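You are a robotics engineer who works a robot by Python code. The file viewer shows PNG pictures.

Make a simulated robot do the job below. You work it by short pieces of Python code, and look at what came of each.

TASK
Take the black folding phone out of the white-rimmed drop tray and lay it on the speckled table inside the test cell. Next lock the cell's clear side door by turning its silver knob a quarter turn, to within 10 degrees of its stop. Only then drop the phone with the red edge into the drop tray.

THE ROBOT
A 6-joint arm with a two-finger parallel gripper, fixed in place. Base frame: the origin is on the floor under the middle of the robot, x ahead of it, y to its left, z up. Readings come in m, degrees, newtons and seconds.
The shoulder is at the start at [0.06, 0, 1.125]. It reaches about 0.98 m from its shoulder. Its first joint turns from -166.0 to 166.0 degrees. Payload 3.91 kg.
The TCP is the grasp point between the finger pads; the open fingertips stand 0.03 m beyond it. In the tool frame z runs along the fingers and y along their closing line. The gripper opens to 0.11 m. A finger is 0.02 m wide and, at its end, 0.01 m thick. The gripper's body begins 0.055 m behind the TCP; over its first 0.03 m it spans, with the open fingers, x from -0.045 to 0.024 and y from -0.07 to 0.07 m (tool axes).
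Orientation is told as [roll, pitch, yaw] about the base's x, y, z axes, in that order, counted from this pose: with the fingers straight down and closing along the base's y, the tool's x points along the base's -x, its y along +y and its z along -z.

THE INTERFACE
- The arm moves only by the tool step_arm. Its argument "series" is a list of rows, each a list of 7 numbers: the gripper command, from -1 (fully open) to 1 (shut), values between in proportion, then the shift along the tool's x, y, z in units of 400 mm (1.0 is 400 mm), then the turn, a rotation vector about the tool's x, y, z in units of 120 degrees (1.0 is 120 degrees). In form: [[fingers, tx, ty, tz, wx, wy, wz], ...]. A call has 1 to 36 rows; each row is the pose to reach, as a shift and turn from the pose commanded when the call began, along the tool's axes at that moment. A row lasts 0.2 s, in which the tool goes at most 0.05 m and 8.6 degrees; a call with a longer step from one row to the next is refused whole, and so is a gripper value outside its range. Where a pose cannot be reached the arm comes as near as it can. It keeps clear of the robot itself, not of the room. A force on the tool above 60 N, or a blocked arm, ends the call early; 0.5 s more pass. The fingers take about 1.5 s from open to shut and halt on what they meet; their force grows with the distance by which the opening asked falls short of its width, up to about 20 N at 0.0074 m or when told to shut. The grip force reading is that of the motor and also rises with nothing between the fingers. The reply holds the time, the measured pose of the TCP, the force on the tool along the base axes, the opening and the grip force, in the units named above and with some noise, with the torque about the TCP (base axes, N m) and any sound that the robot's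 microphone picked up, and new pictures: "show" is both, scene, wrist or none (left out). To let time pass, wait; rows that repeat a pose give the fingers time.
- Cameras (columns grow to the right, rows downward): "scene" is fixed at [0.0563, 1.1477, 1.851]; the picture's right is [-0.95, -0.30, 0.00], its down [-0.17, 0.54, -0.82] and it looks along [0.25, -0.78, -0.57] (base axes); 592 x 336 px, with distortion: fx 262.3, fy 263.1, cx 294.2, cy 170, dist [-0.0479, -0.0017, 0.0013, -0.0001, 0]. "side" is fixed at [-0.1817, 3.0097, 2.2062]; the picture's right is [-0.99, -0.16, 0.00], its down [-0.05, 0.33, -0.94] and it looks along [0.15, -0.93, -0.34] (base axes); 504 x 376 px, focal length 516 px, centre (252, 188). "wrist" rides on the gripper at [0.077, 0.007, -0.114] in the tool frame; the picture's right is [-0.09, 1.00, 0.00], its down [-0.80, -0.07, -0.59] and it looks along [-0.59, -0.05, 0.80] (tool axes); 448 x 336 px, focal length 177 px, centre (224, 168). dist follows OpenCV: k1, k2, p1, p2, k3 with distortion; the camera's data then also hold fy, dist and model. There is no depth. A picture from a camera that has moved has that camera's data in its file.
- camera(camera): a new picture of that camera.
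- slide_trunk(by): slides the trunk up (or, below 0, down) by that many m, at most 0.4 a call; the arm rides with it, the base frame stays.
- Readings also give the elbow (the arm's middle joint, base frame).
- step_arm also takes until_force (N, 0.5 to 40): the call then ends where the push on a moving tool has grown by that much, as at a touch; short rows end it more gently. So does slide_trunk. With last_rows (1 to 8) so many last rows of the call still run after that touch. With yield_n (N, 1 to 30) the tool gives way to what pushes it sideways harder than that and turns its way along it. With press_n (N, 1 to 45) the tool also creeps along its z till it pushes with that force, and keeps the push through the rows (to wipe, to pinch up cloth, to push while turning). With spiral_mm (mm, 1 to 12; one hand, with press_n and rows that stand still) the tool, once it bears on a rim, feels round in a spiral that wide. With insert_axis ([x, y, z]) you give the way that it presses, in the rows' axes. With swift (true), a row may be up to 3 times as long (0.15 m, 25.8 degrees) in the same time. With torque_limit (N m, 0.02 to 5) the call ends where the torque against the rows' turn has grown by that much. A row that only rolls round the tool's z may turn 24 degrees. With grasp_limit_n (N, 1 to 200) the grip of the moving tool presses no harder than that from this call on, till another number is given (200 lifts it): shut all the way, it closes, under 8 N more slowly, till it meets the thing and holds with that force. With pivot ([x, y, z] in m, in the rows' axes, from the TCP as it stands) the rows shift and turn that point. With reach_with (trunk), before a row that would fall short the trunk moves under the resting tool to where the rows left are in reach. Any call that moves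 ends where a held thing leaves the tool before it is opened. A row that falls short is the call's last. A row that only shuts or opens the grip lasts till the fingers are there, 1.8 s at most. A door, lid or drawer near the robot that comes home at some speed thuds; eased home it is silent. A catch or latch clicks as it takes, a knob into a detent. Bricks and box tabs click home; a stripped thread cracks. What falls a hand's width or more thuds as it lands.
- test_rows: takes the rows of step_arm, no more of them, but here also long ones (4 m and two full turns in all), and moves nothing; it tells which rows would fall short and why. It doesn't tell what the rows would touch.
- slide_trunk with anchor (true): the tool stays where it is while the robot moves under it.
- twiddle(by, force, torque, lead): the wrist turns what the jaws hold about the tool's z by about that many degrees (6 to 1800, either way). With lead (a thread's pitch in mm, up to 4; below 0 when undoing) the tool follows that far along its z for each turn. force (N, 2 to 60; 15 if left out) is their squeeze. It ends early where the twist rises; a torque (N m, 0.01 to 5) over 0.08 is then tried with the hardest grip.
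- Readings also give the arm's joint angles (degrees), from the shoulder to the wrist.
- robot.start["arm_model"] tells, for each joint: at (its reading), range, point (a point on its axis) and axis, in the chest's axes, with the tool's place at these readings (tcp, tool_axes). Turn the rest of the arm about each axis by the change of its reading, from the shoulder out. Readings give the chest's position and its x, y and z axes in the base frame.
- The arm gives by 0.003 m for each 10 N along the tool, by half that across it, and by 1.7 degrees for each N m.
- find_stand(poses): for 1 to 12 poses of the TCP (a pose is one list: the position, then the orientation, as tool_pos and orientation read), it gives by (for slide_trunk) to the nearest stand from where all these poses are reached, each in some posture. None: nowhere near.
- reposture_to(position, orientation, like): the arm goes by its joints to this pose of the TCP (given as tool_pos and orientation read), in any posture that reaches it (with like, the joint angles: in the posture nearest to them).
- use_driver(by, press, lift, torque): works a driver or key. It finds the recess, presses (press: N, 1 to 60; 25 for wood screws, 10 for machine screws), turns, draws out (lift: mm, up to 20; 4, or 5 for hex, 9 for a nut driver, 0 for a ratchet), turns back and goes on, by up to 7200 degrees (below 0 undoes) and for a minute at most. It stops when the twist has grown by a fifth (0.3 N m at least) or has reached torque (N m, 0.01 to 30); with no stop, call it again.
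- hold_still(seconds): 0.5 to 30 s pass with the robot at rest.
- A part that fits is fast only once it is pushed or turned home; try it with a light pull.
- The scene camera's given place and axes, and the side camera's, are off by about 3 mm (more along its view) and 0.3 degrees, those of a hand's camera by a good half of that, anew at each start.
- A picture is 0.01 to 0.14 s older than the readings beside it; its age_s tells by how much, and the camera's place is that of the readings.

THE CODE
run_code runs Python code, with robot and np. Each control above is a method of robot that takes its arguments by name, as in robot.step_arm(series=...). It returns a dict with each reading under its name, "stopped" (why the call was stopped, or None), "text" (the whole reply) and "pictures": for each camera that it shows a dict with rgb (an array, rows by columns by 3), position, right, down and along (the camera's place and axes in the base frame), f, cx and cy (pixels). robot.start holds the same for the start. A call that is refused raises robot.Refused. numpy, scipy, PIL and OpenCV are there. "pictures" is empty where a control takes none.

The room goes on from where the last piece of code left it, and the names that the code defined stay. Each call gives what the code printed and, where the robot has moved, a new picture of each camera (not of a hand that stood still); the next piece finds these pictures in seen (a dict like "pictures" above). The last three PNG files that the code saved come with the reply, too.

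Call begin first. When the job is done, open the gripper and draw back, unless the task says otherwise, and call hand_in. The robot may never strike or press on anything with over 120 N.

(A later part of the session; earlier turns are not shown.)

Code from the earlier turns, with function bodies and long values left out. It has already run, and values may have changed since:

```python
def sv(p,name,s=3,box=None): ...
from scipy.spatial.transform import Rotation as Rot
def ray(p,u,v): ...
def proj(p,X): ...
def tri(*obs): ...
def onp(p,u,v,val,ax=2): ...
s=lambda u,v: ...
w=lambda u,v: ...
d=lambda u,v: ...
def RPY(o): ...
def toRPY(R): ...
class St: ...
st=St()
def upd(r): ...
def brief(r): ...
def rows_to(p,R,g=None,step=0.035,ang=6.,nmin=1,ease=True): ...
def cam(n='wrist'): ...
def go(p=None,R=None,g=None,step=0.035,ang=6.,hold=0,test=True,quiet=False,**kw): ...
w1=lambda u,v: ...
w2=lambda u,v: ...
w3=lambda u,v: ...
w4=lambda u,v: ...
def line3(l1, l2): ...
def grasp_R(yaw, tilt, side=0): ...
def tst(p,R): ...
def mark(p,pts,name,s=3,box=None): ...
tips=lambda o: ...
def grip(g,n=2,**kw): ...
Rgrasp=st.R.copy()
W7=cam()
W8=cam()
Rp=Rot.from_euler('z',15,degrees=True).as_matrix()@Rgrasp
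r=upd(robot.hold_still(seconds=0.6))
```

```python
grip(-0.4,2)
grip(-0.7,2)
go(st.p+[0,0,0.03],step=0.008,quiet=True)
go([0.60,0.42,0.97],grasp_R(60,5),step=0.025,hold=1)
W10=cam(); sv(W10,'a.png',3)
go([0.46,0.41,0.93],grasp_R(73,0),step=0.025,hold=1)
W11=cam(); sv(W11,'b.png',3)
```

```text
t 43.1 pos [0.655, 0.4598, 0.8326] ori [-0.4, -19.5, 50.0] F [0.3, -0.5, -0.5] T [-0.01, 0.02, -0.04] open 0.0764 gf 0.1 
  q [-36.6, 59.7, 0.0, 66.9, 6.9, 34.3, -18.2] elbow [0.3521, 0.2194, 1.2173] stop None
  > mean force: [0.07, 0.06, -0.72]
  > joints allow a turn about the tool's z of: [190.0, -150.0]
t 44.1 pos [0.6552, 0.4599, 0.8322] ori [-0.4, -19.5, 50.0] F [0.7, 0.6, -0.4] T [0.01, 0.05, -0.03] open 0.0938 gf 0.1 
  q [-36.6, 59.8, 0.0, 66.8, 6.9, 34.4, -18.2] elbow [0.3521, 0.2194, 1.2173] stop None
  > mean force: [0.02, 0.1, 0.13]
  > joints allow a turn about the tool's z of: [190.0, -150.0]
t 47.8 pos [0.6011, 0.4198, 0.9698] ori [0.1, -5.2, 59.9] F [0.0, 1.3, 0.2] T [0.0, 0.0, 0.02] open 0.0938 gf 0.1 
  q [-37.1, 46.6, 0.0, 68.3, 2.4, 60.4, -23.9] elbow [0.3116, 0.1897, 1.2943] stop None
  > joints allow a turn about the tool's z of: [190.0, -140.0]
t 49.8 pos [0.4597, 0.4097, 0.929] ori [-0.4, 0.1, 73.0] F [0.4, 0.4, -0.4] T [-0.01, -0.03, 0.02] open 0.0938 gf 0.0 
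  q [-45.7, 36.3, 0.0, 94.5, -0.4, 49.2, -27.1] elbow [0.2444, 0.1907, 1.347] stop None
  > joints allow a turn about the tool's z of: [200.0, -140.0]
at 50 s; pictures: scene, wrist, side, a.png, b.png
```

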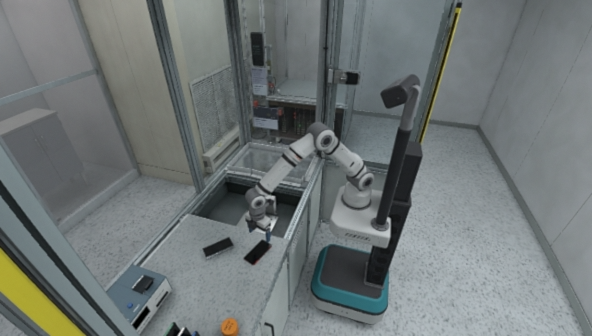

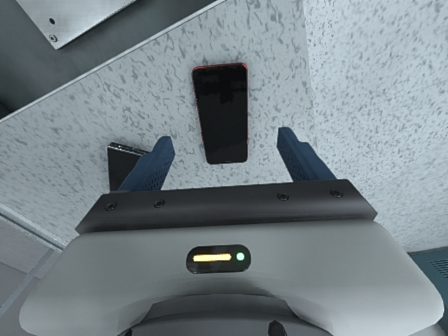

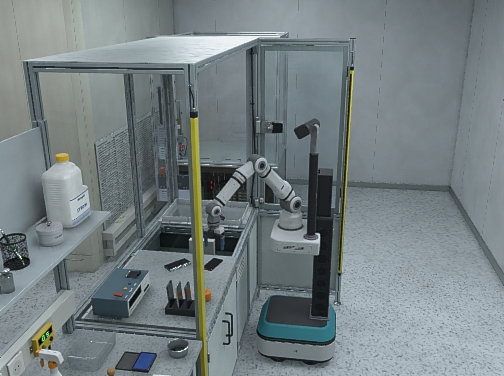

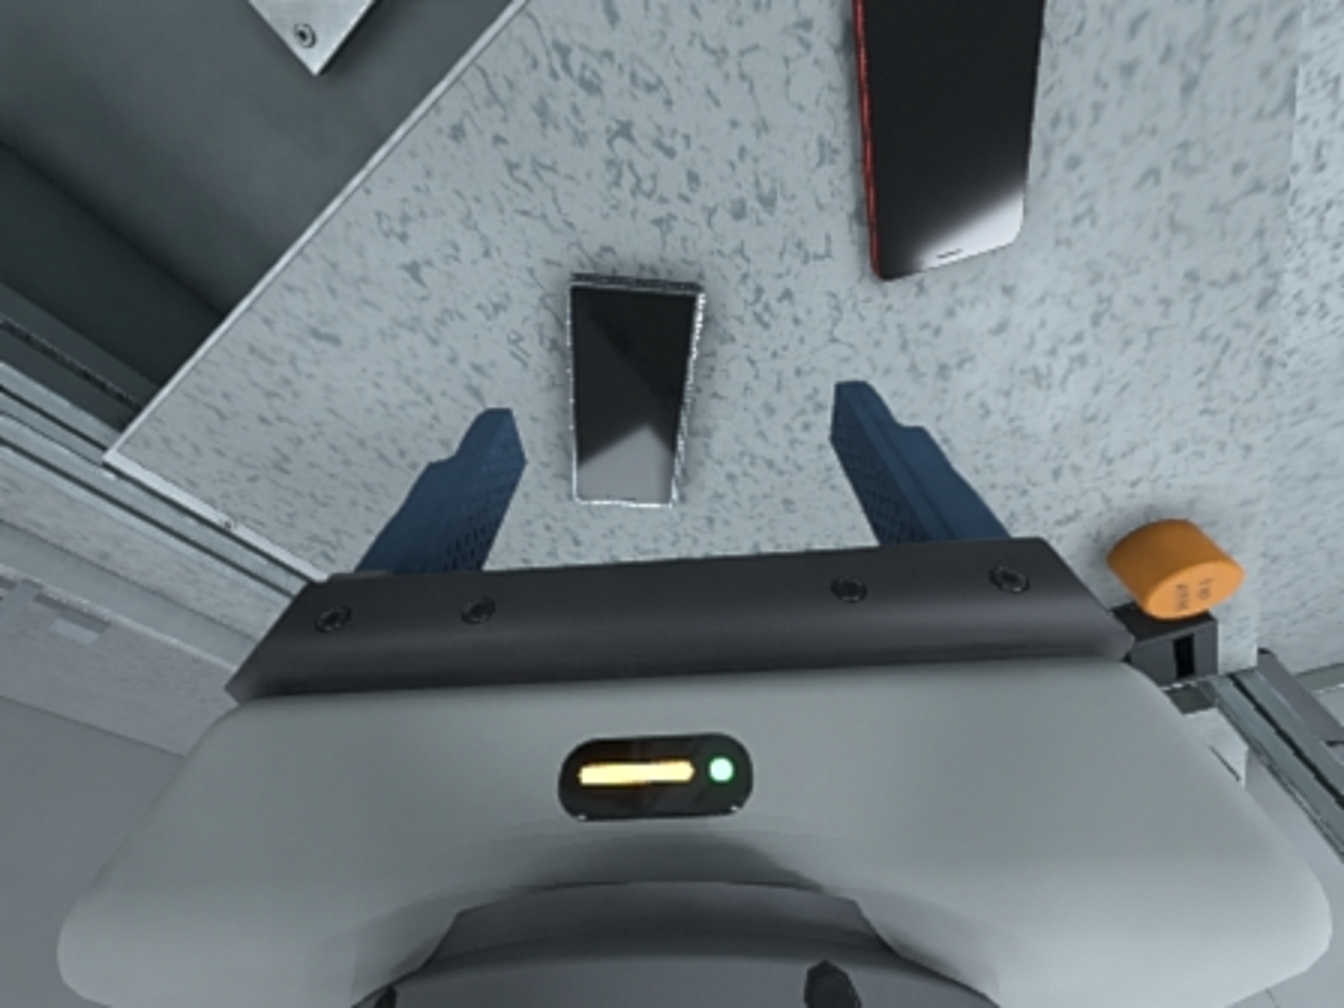

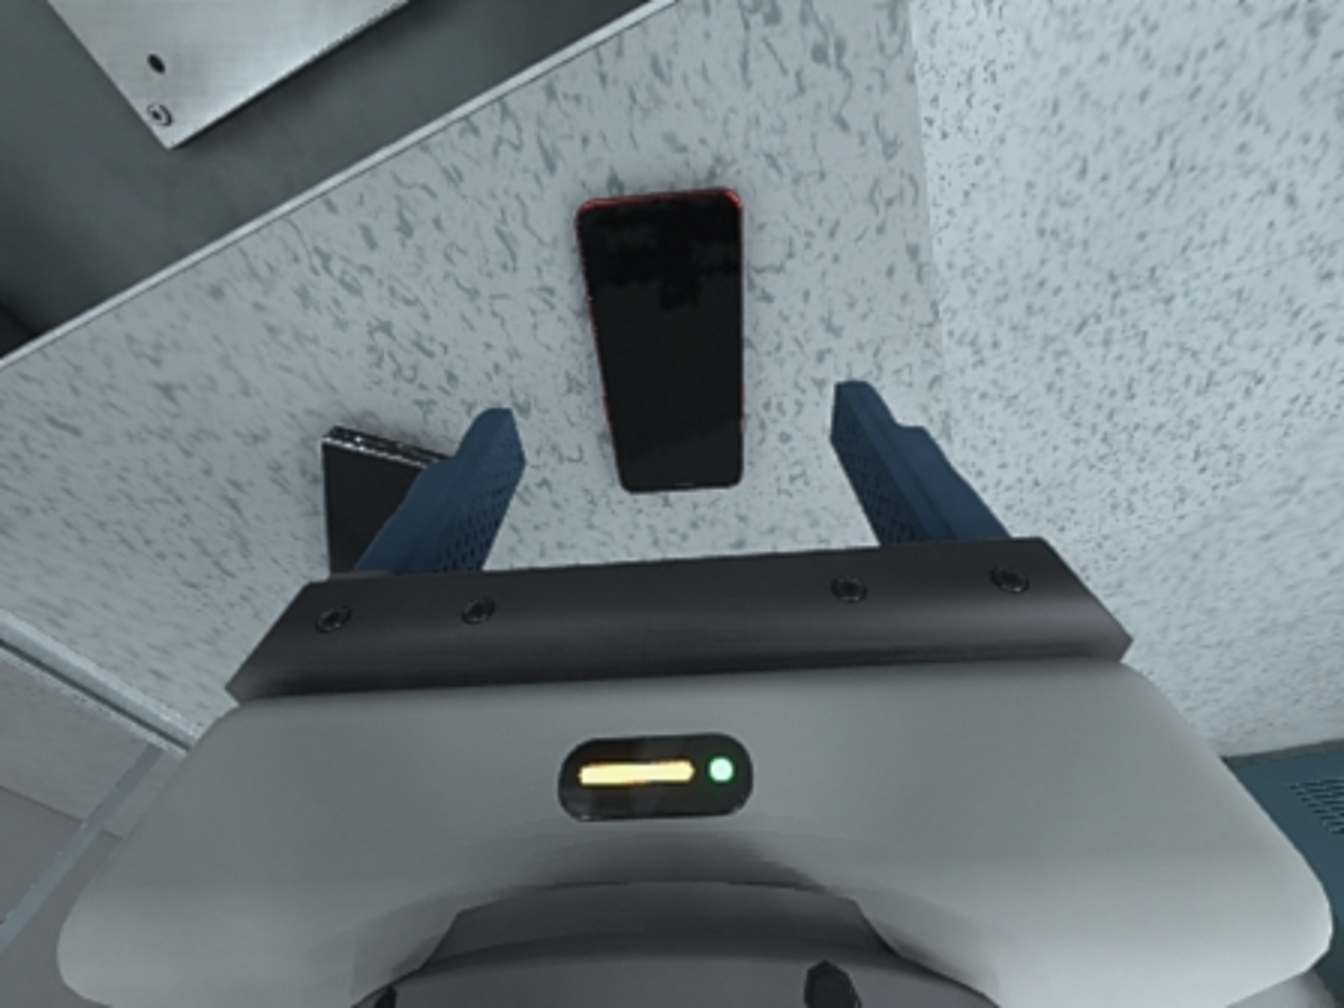

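```python
w11=lambda u,v:(W11,u/3-.5,v/3-.5)
CR=np.array([onp(*w11(*a),0.808) for a in [(576,204),(743,190),(743,487),(621,494)]])
print(CR,CR.mean(0),[np.linalg.norm(CR[i]-CR[i-1]).round(4) for i in range(4)])
a=CR[2]-CR[1]+CR[3]-CR[0];print(np.degrees(np.arctan2(a[1],a[0])))
def avg(n,k=6):
    ps=[cam(n) for _ in range(k)];p=dict(ps[0]);p['rgb']=np.mean([q['rgb'] for q in ps],0).astype(np.uint8);return p
S2=avg('scene');D2=avg('side')
sv(S2,'a.png',14,(310,50,380,105));sv(D2,'b.png',14,(240,100,310,155))
```

```text
[[0.4783 0.3497 0.808 ]
 [0.4163 0.3695 0.808 ]
 [0.458  0.5022 0.808 ]
 [0.5213 0.482  0.808 ]] [0.4685 0.4258 0.808 ] [np.float64(0.1391), np.float64(0.0651), np.float64(0.1392), np.float64(0.0665)]
72.26050135051116
at 50 s; pictures: a.png, b.png
```

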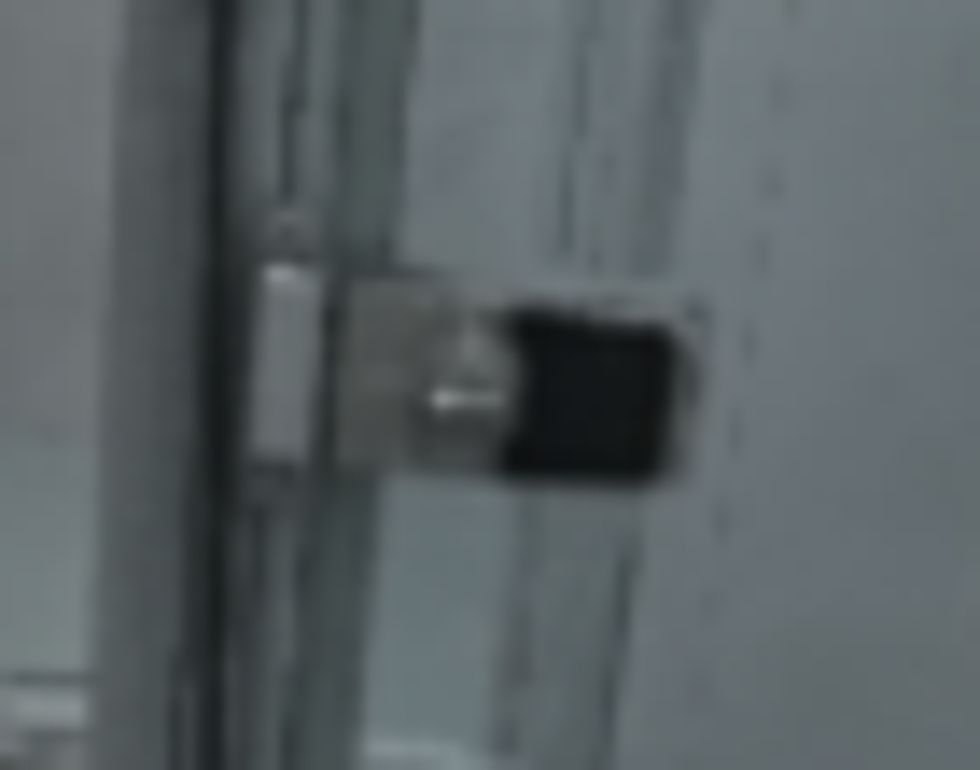

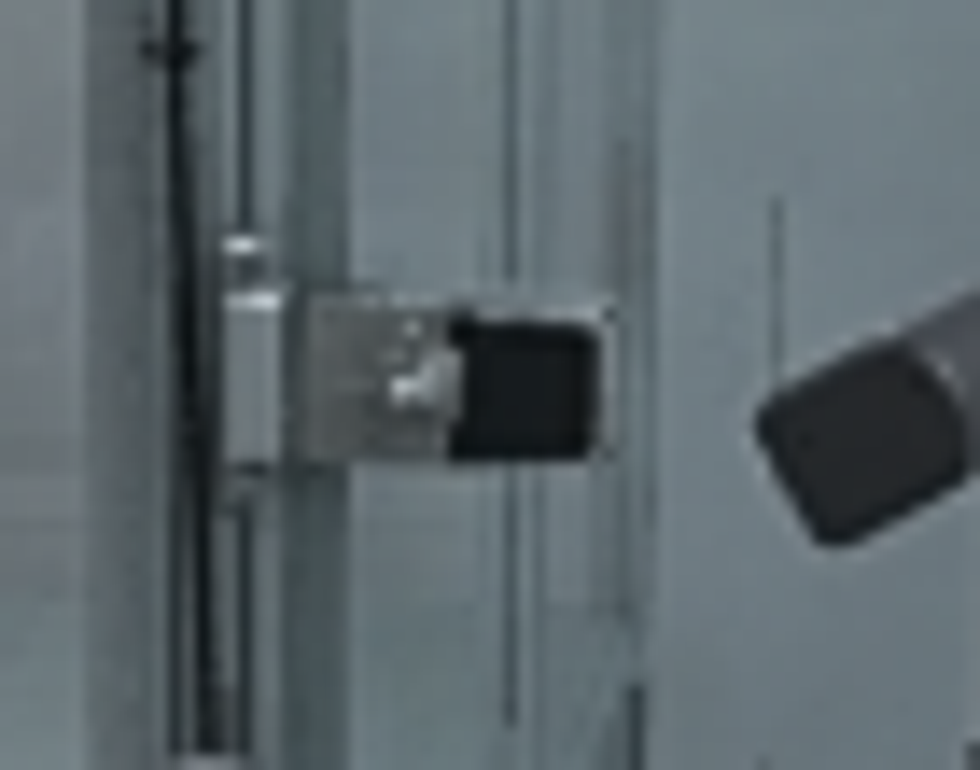

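```python
from scipy.optimize import least_squares
AM=robot.start['arm_model']
def fk(q,cz=None):
    cz=st.r['chest position'][2] if cz is None else cz
    R=np.eye(3);t=np.array([0,0,cz]);pts=[]
    for i in range(7):
        a=np.array(AM['axis'][i]);p=np.array(AM['point'][i]);pts.append(R@p+t)
        if i==2: continue
        Ri=Rot.from_rotvec(a/np.linalg.norm(a)*(q[i]-AM['at'][i]),degrees=True).as_matrix()
        t=t+R@(p-Ri@p);R=R@Ri
    return R@np.array(AM['tcp'])+t,R@np.array(AM['tool_axes']).T,np.array(pts)
def ik(p,R,q0,cz=None):
    idx=[0,1,3,4,5,6]
    def f(x):
        q=np.zeros(7);q[idx]=x;a,b,_=fk(q,cz)
        return np.r_[(a-p)*10,Rot.from_matrix(b.T@R).as_rotvec()]
    s_=least_squares(f,np.array(q0,float)[idx]);q=np.zeros(7);q[idx]=s_.x;return q,np.linalg.norm(s_.fun)
print(fk(st.r['joint angles'])[0],st.p)
def sim(way,n=4,cz=None):
    p0,R0_,q=st.p,st.R,st.r['joint angles']
    for p,R in way:
        p=np.array(p,float);rv=Rot.from_matrix(R0_.T@R).as_rotvec()
        for f in np.arange(1,n+1)/n:
            q,e=ik(p0+f*(p-p0),R0_@Rot.from_rotvec(rv*f).as_matrix(),q,cz);pts=fk(q,cz)[2]
            print(q.round(0),round(e,4),'elb',pts[3].round(2),'wr',pts[5].round(2))
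        p0,R0_=p,R;print()
way=[([0.52,0.1,1.1],grasp_R(20,0)),([0.50,-0.15,1.2],grasp_R(-40,20)),([0.36,-0.30,1.35],grasp_R(-75,65)),([0.26,-0.32,1.42],grasp_R(-90,90)),([0.26,-0.50,1.40],grasp_R(-90,90))]
sim(way)
```

```text
[0.4603 0.4086 0.9291] [0.4597 0.4097 0.929 ]
[-39.  28.   0. 101.  -0.  51. -21.] 0.0 elb [0.23 0.14 1.38] wr [0.47 0.33 1.18]
[-31.  21.   0. 105.  -0.  54. -16.] 0.0 elb [0.21 0.09 1.41] wr [0.49 0.26 1.22]
[-22.  16.   0. 106.  -0.  59. -11.] 0.0 elb [0.19 0.05 1.42] wr [0.5  0.18 1.26]
[-12.  12.   0. 103.  -0.  64.  -8.] 0.0 elb [0.18 0.03 1.43] wr [0.52 0.1  1.31]

[ -6.   7.   0. 106.  -2.  62.   1.] 0.0 elb [0.14 0.01 1.44] wr [0.5  0.04 1.33]
[  1.   3.   0. 108.  -5.  60.  10.] 0.0 elb [ 0.12 -0.    1.45] wr [ 0.48 -0.01  1.35]
[  8.   0.   0. 107.  -7.  59.  19.] 0.0 elb [ 0.1  -0.01  1.45] wr [ 0.46 -0.06  1.37]
[ 15.  -1.   0. 105. -10.  58.  29.] 0.0 elb [ 0.09 -0.01  1.45] wr [ 0.45 -0.1   1.39]

[ 17.  -7.   0. 109. -22.  55.  40.] 0.0 elb [0.05 0.   1.45] wr [ 0.4  -0.1   1.41]
[ 19. -13.   0. 112. -35.  53.  52.] 0.0 elb [0.01 0.02 1.45] wr [ 0.36 -0.1   1.43]
[ 22. -16.   0. 114. -49.  51.  64.] 0.0 elb [-0.01  0.03  1.44] wr [ 0.33 -0.11  1.43]
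[ 26. -19.   0. 115. -63.  51.  77.] 0.0 elb [-0.02  0.04  1.44] wr [ 0.31 -0.12  1.44]

[ 26. -21.   0. 117. -71.  53.  83.] 0.0 elb [-0.04  0.05  1.43] wr [ 0.3  -0.11  1.43]
[ 26. -23.   0. 119. -79.  56.  88.] 0.0 elb [-0.05  0.05  1.43] wr [ 0.28 -0.11  1.43]
[ 28. -25.   0. 121. -86.  58.  93.] 0.0 elb [-0.06  0.06  1.43] wr [ 0.27 -0.11  1.42]
[ 30. -26.   0. 122. -94.  60.  97.] 0.0 elb [-0.06  0.07  1.42] wr [ 0.26 -0.12  1.42]

[ 39. -22.   0. 121. -97.  52. 101.] 0.0 elb [-0.03  0.07  1.43] wr [ 0.26 -0.16  1.42]
[  46.  -18.    0.  118. -101.   45.  105.] 0.0 elb [0.   0.06 1.44] wr [ 0.26 -0.21  1.41]
[  51.  -12.    0.  115. -105.   40.  109.] 0.0 elb [0.03 0.04 1.45] wr [ 0.26 -0.25  1.41]
[  56.   -7.    0.  111. -109.   36.  113.] 0.0 elb [0.05 0.01 1.45] wr [ 0.26 -0.3   1.4 ]
at 50 s; pictures: none, as the robot has not moved
```

```python
go([0.52,0.1,1.1],grasp_R(20,0),quiet=True)
go([0.50,-0.15,1.2],grasp_R(-40,20),quiet=True)
go([0.38,-0.30,1.35],grasp_R(-80,65))
K0=cam(); sv(K0,'a.png',3)
```

```text
t 58.9 pos [0.3779, -0.2981, 1.3489] ori [0.8, -65.1, -80.8] F [0.0, -0.6, 0.3] T [0.0, -0.01, 0.01] open 0.0938 gf 0.1 
  q [22.0, -14.6, 0.0, 111.6, -64.9, 57.9, 82.8] elbow [0.0018, 0.0241, 1.4442] stop None
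  > joints allow a turn about the tool's z of: [90.0, -250.0]
at 59 s; pictures: scene, wrist, side, a.png
```

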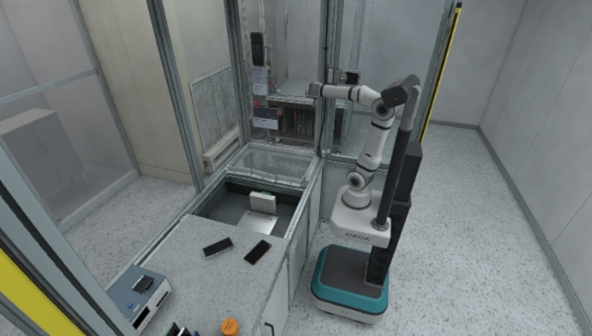

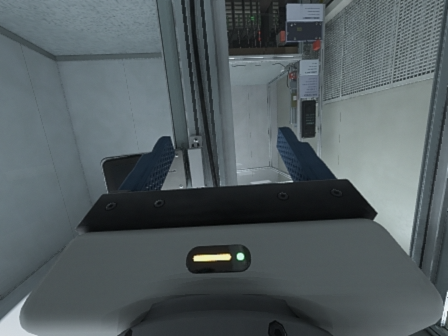

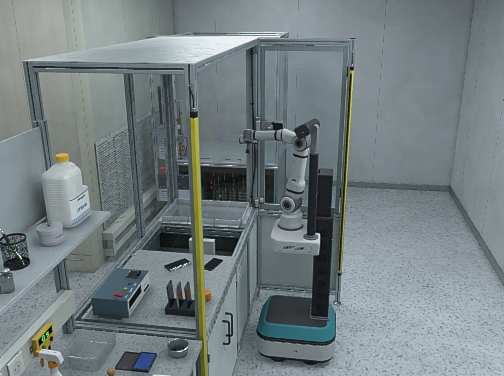

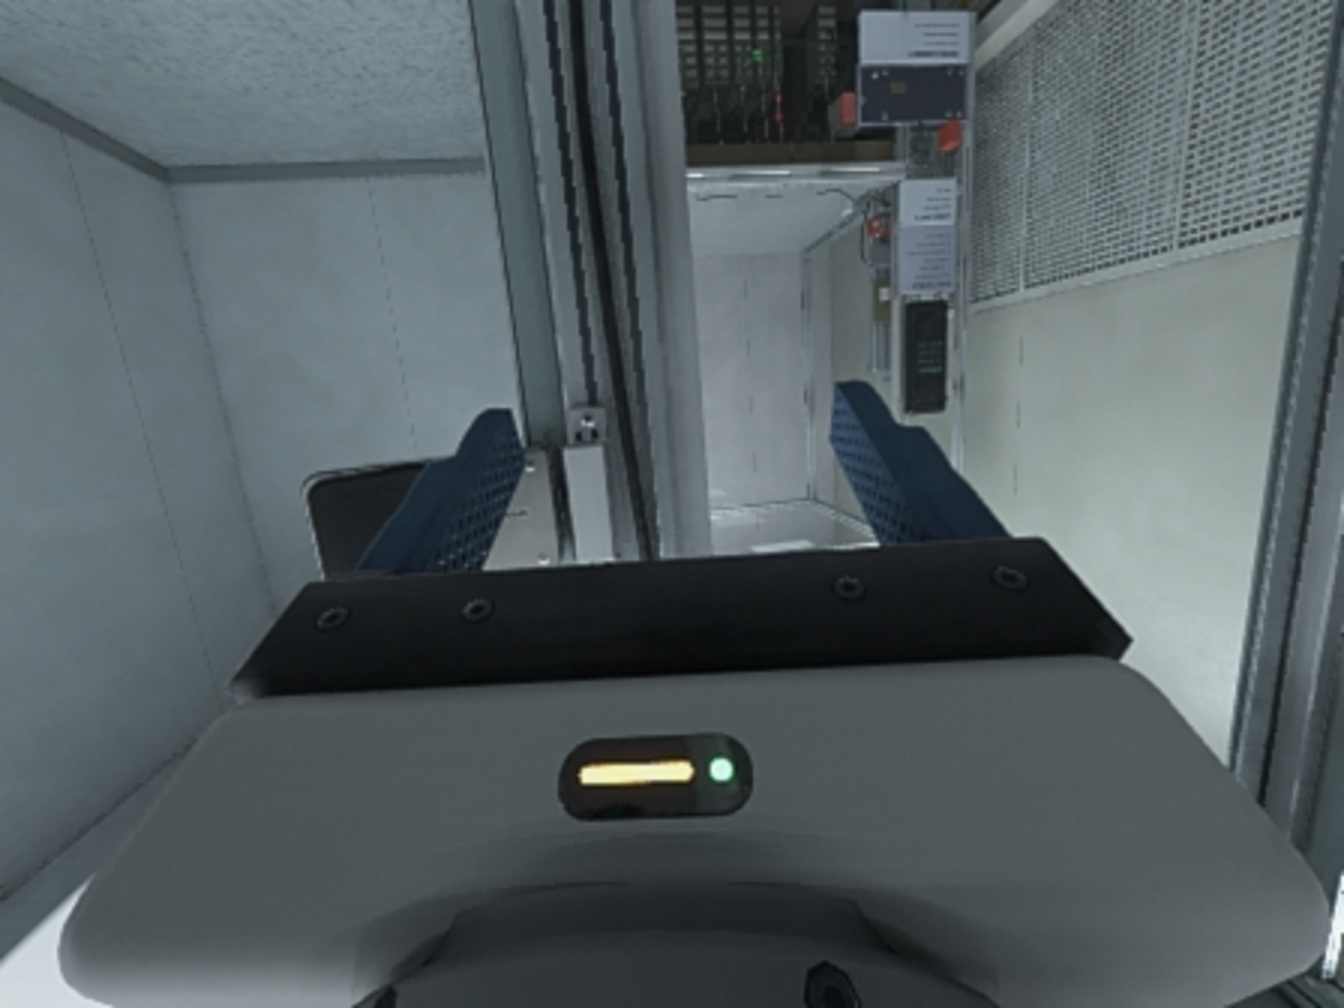

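```python
go([0.28,-0.38,1.40],grasp_R(-90,90),g=-1,step=0.025,ang=5,hold=1)
K1=avg('wrist',3); sv(K1,'a.png',3)
```

```text
t 60.8 pos [0.2825, -0.3819, 1.4] ori [-86.8, -90.0, -3.3] F [-0.4, 0.0, 0.8] T [-0.01, -0.04, 0.02] open 0.1096 gf 0.2 
  q [38.5, -17.9, 0.0, 119.8, -99.3, 52.4, 104.8] elbow [-0.0082, 0.0541, 1.4385] stop None
  > joints allow a turn about the tool's z of: [60.0, -270.0]
at 61 s; pictures: scene, wrist, side, a.png
```

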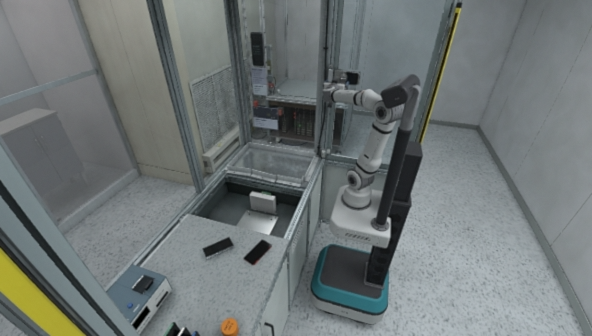

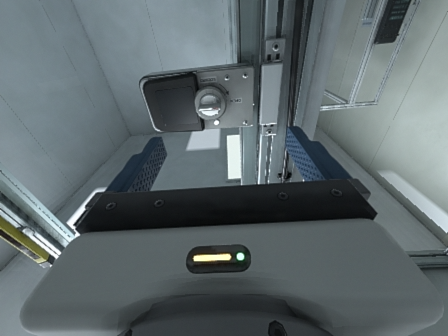

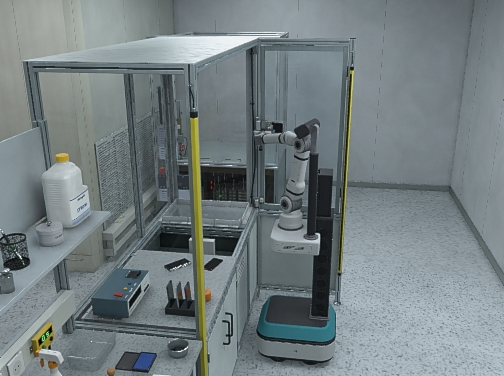

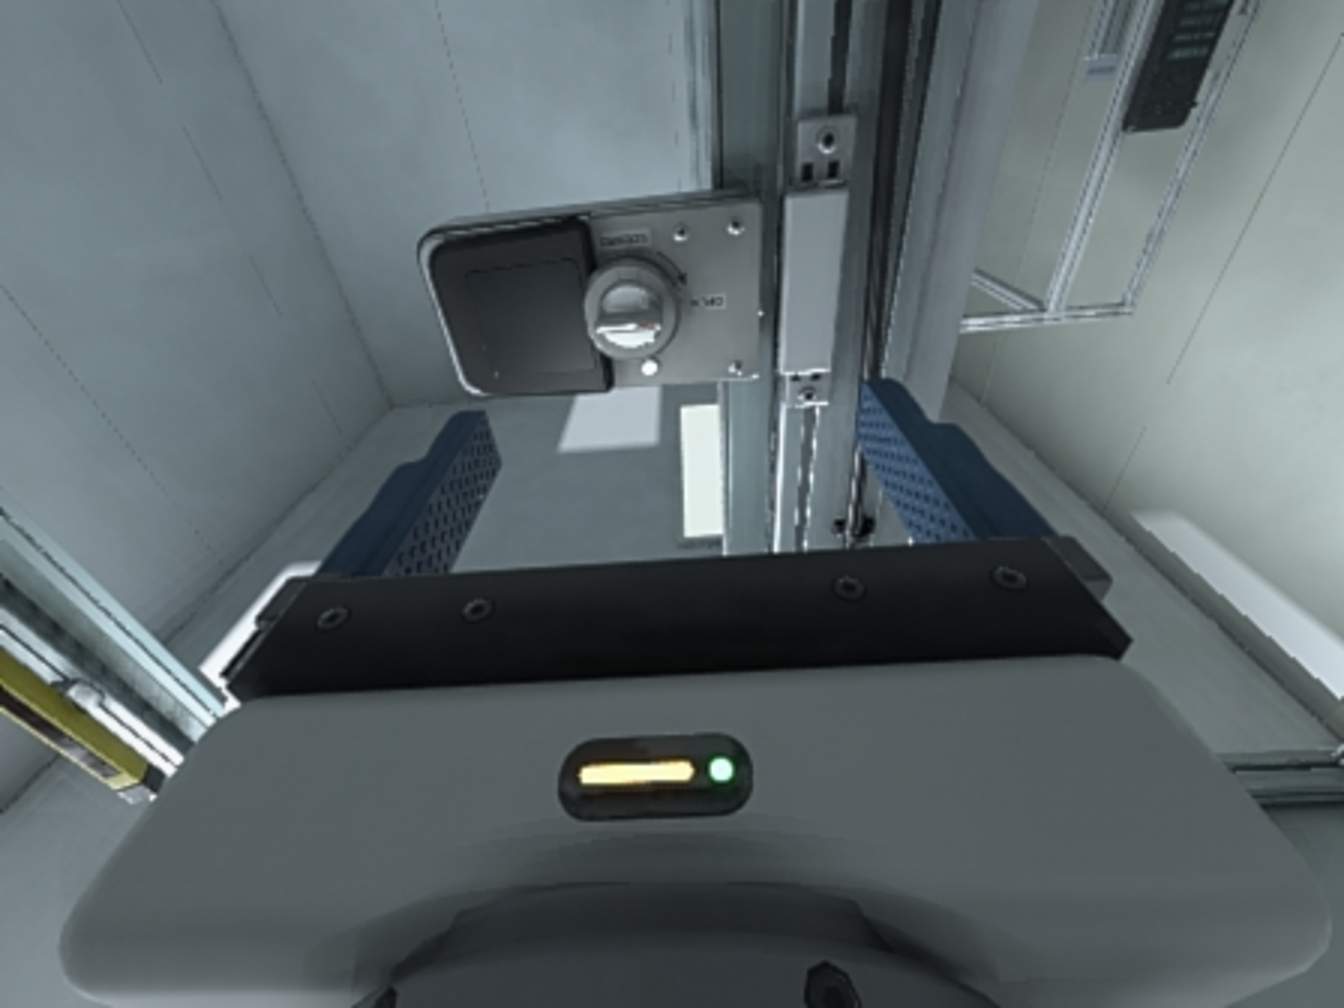

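```python
go([0.275,-0.44,1.44],grasp_R(-90,75),step=0.02,ang=4,hold=1)
K2=avg('wrist',4)
go([0.30,-0.43,1.42],grasp_R(-108,80),step=0.02,ang=4,hold=1)
K3=avg('wrist',4)
sv(K1,'a.png',8,(130,30,300,150));sv(K2,'b.png',3);sv(K3,'c.png',3)
```

```text
t 62.2 pos [0.2754, -0.4381, 1.4408] ori [-0.9, -75.0, -89.0] F [-0.6, -0.4, -0.3] T [-0.02, -0.02, 0.01] open 0.1096 gf 0.1 
  q [48.2, -12.0, 0.0, 100.4, -66.6, 44.5, 71.5] elbow [0.029, 0.0335, 1.4493] stop None
  > joints allow a turn about the tool's z of: [100.0, -240.0]
t 63.8 pos [0.2978, -0.4295, 1.4212] ori [0.6, -80.2, -108.7] F [0.0, 0.3, 0.0] T [0.03, 0.02, -0.02] open 0.1096 gf 0.1 
  q [38.3, -3.8, 0.0, 98.6, -81.3, 69.2, 91.6] elbow [0.0732, -0.0058, 1.449] stop None
  > joints allow a turn about the tool's z of: [80.0, -260.0]
at 64 s; pictures: scene, wrist, side, a.png, b.png, c.png
```

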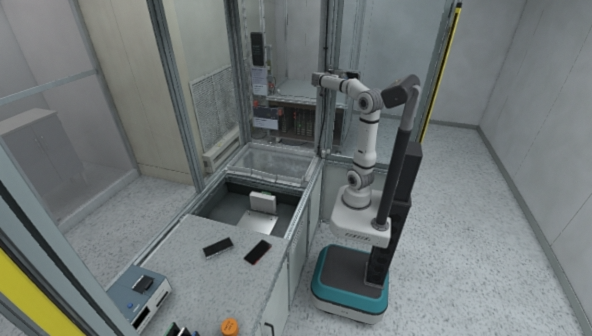

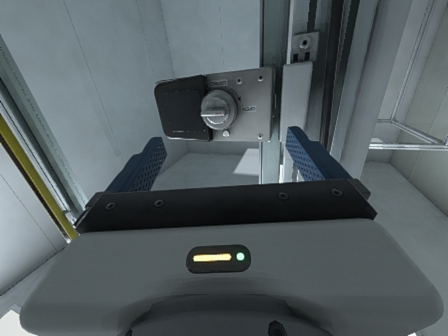

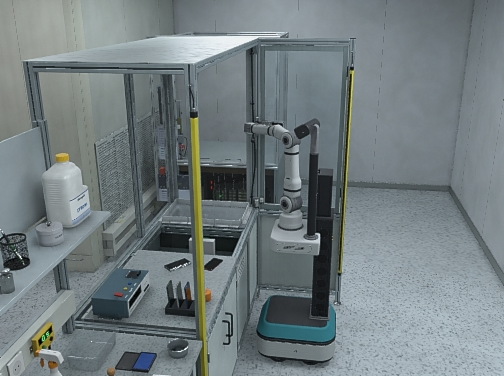

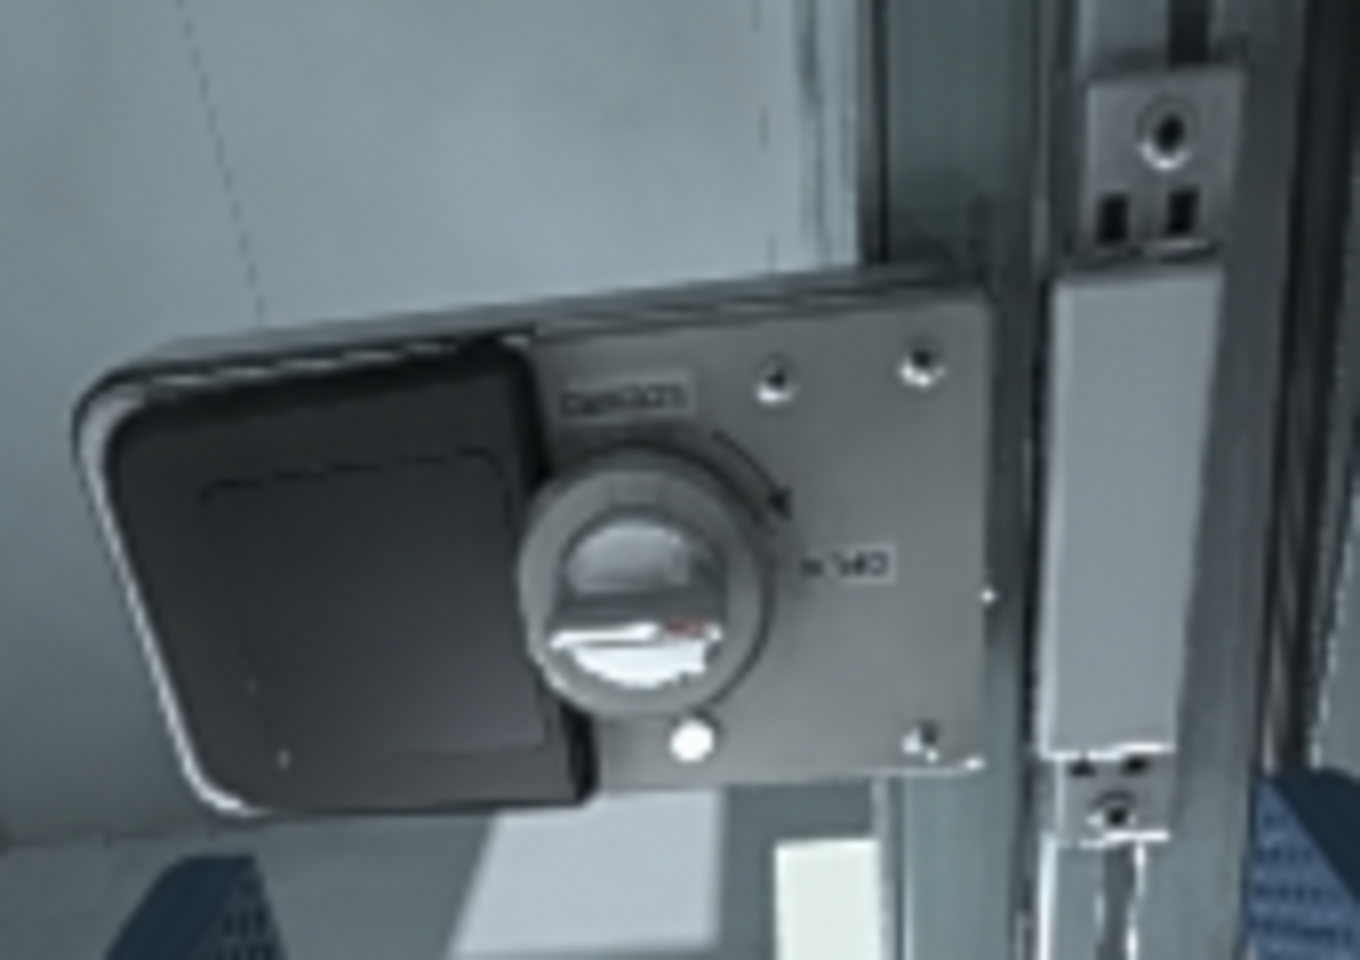

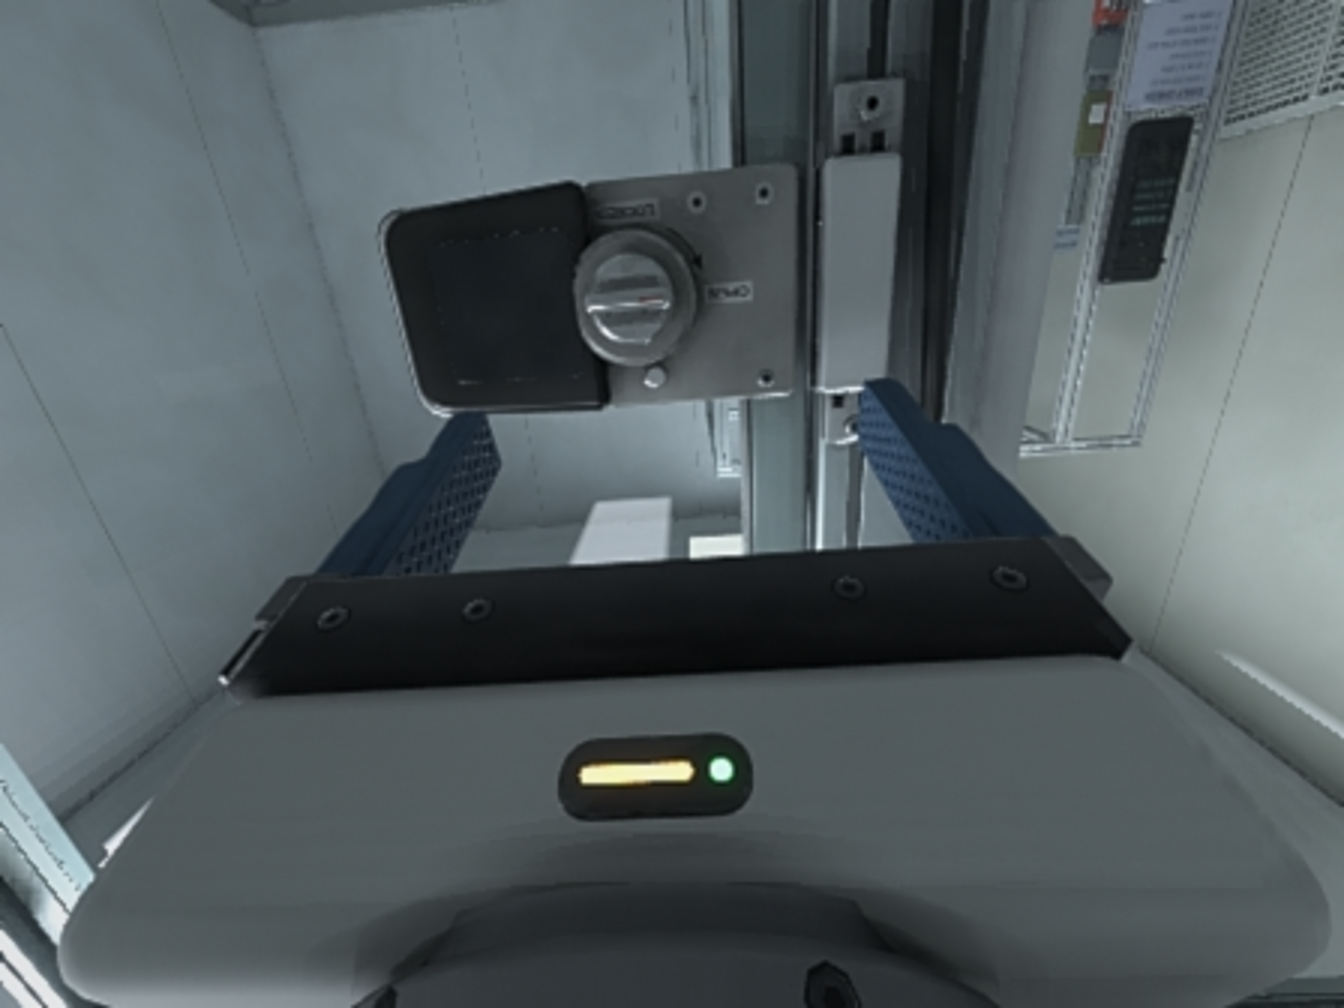

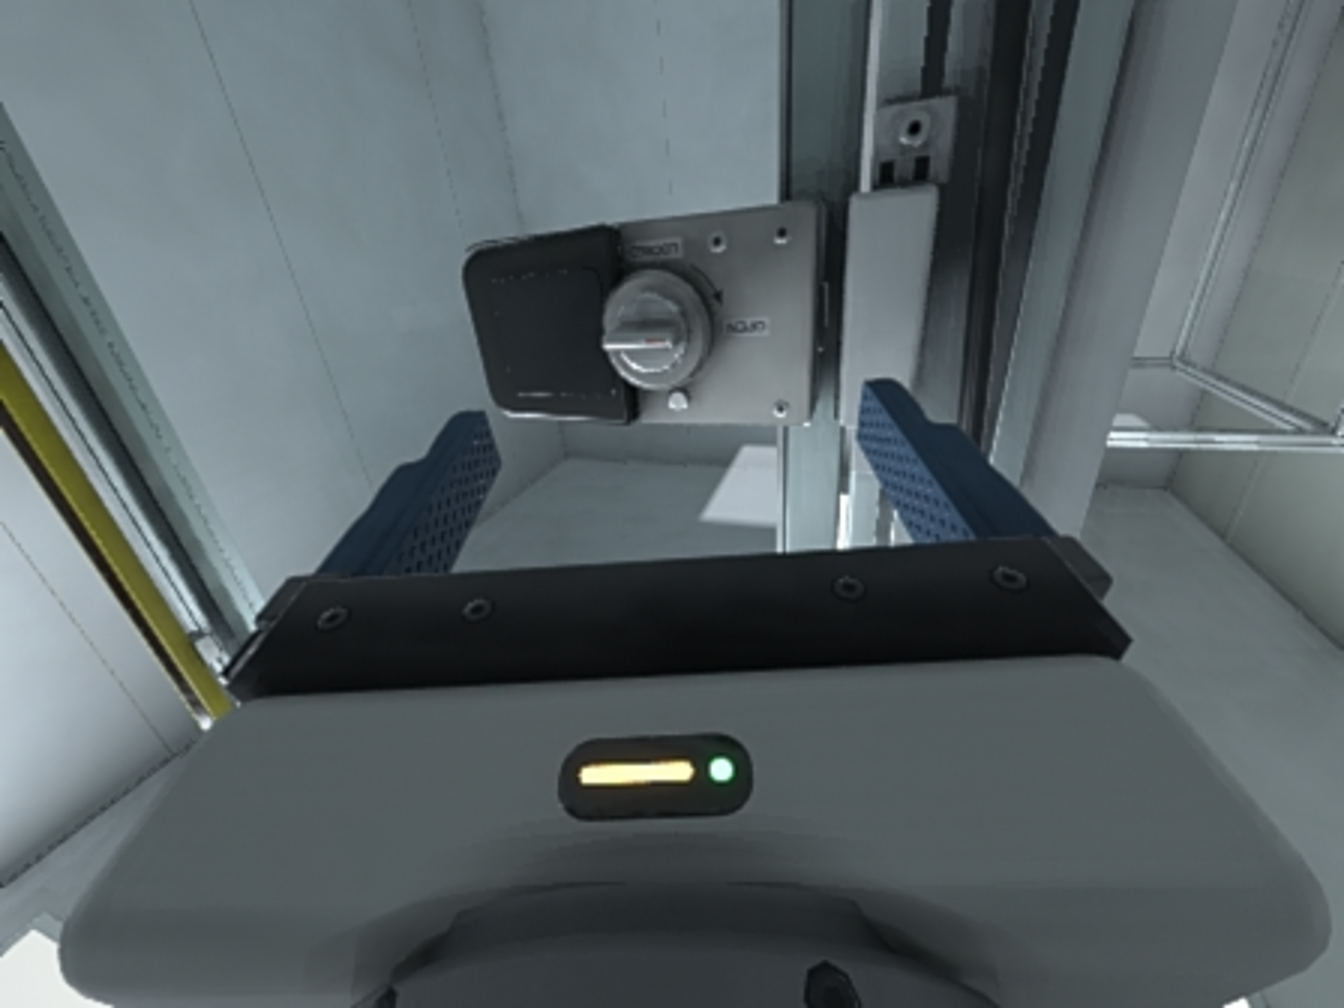

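```python
k1=lambda u,v:(K1,130+u/8-.5,30+v/8-.5)
k2=lambda u,v:(K2,u/3-.5,v/3-.5)
k3=lambda u,v:(K3,u/3-.5,v/3-.5)
for n,a,b,e in [('screw1',(777,378),(697,201),(717,241)),('screw2',(923,358),(764,191),(782,233)),('screw3',(925,738),(766,378),(781,408)),('pin',(692,741),(654,378),(678,401)),('red',(683,627),(651,300),(655,343)),('wingL',(552,640),(586,309),(603,345)),('wingR',(718,632),(669,302),(672,344)),('keeperscrew',(1170,130),(872,103),(914,127))]:
    print(n,*tri(k1(*a),k2(*b),k3(*e)))
sv(K2,'a.png',12,(175,55,265,140));sv(K3,'b.png',12,(180,65,270,150))
```

```text
screw1 [ 0.288  -0.5251  1.3661] [0.0007 0.0003 0.0007]
screw2 [ 0.3119 -0.5246  1.3653] [0.0006 0.0004 0.0005]
screw3 [ 0.3115 -0.5268  1.4306] [0.001  0.0001 0.001 ]
pin [ 0.2667 -0.5264  1.4273] [0.0009 0.0006 0.0007]
red [ 0.2697 -0.4996  1.3975] [0.0005 0.0001 0.0005]
wingL [ 0.2472 -0.5017  1.3984] [0.0006 0.0004 0.0007]
wingR [ 0.2756 -0.5007  1.3987] [0.001  0.0001 0.001 ]
keeperscrew [ 0.3529 -0.5391  1.3384] [0.0006 0.0003 0.0008]
at 64 s; pictures: a.png, b.png
```

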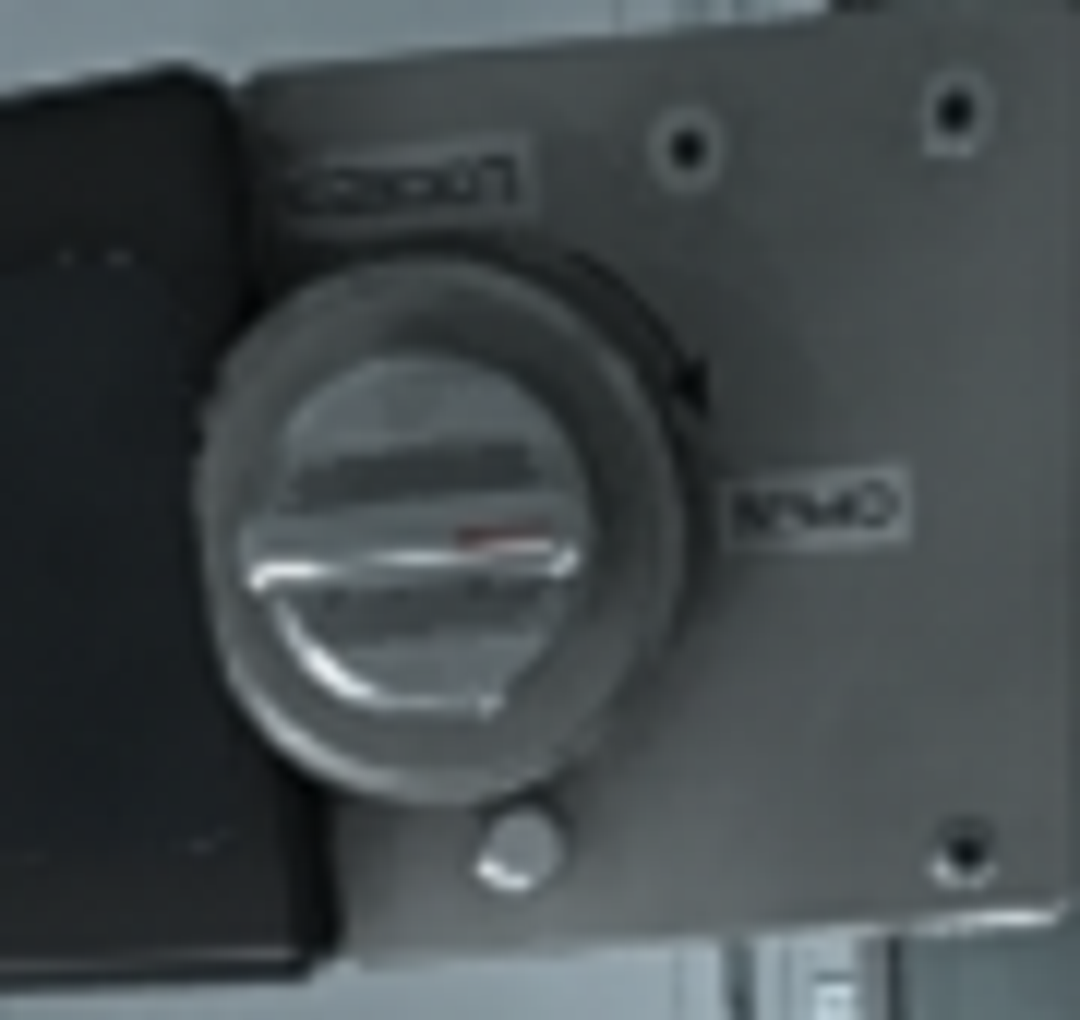

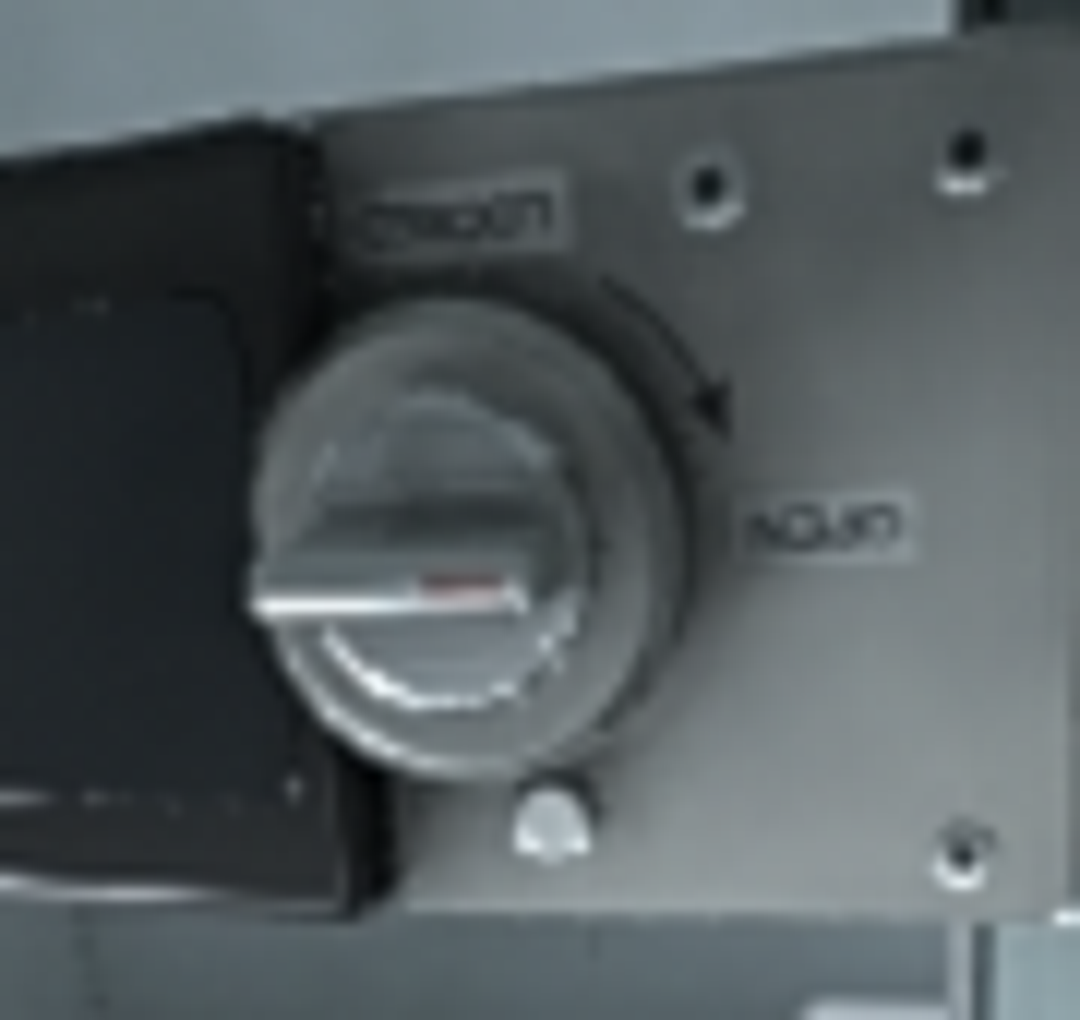

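```python
c2=lambda u,v:(K2,175+u/12-.5,55+v/12-.5)
c3=lambda u,v:(K3,180+u/12-.5,65+v/12-.5)
print('disc',tri(c2(428,532),c3(442,548),k1(640,602)))
print('rose',tri(c2(432,532),c3(455,540),k1(638,585)))
Rk=lambda a: grasp_R(-90,90)@Rot.from_euler('z',a,degrees=True).as_matrix()
go([0.2615,-0.42,1.3977],Rk(-45),g=-0.0,step=0.02,ang=7,quiet=True)
go([0.2615,-0.44,1.3977],Rk(-90),g=0.3,step=0.02,ang=7,hold=2)
K4=avg('wrist',4)
kn=np.array([0.2615,-0.4995,1.3977])
mark(K4,[kn,kn+[.015,0,0],kn-[.015,0,0],kn+[0,-.012,0.015],kn+[0,-.012,-0.015]],'a.png')
sv(K4,'b.png',10,(170,65,280,175))
```

```text
disc (array([ 0.262 , -0.5139,  1.3964]), array([0.0002, 0.0012, 0.0013]))
rose (array([ 0.2613, -0.5206,  1.3962]), array([0.0003, 0.0005, 0.0006]))
t 68.2 pos [0.2614, -0.4393, 1.4002] ori [-90.0, 0.1, 0.0] F [0.4, 0.0, -0.5] T [-0.01, -0.01, -0.02] open 0.0382 gf 0.1 
  q [49.3, -14.0, 0.0, 116.8, -104.3, 42.3, 19.0] elbow [0.0215, 0.045, 1.4425] stop None
  > mean force: [-0.05, -0.02, -0.26]
  > joints allow a turn about the tool's z of: [150.0, -190.0]
at 68 s; pictures: scene, wrist, side, a.png, b.png
```

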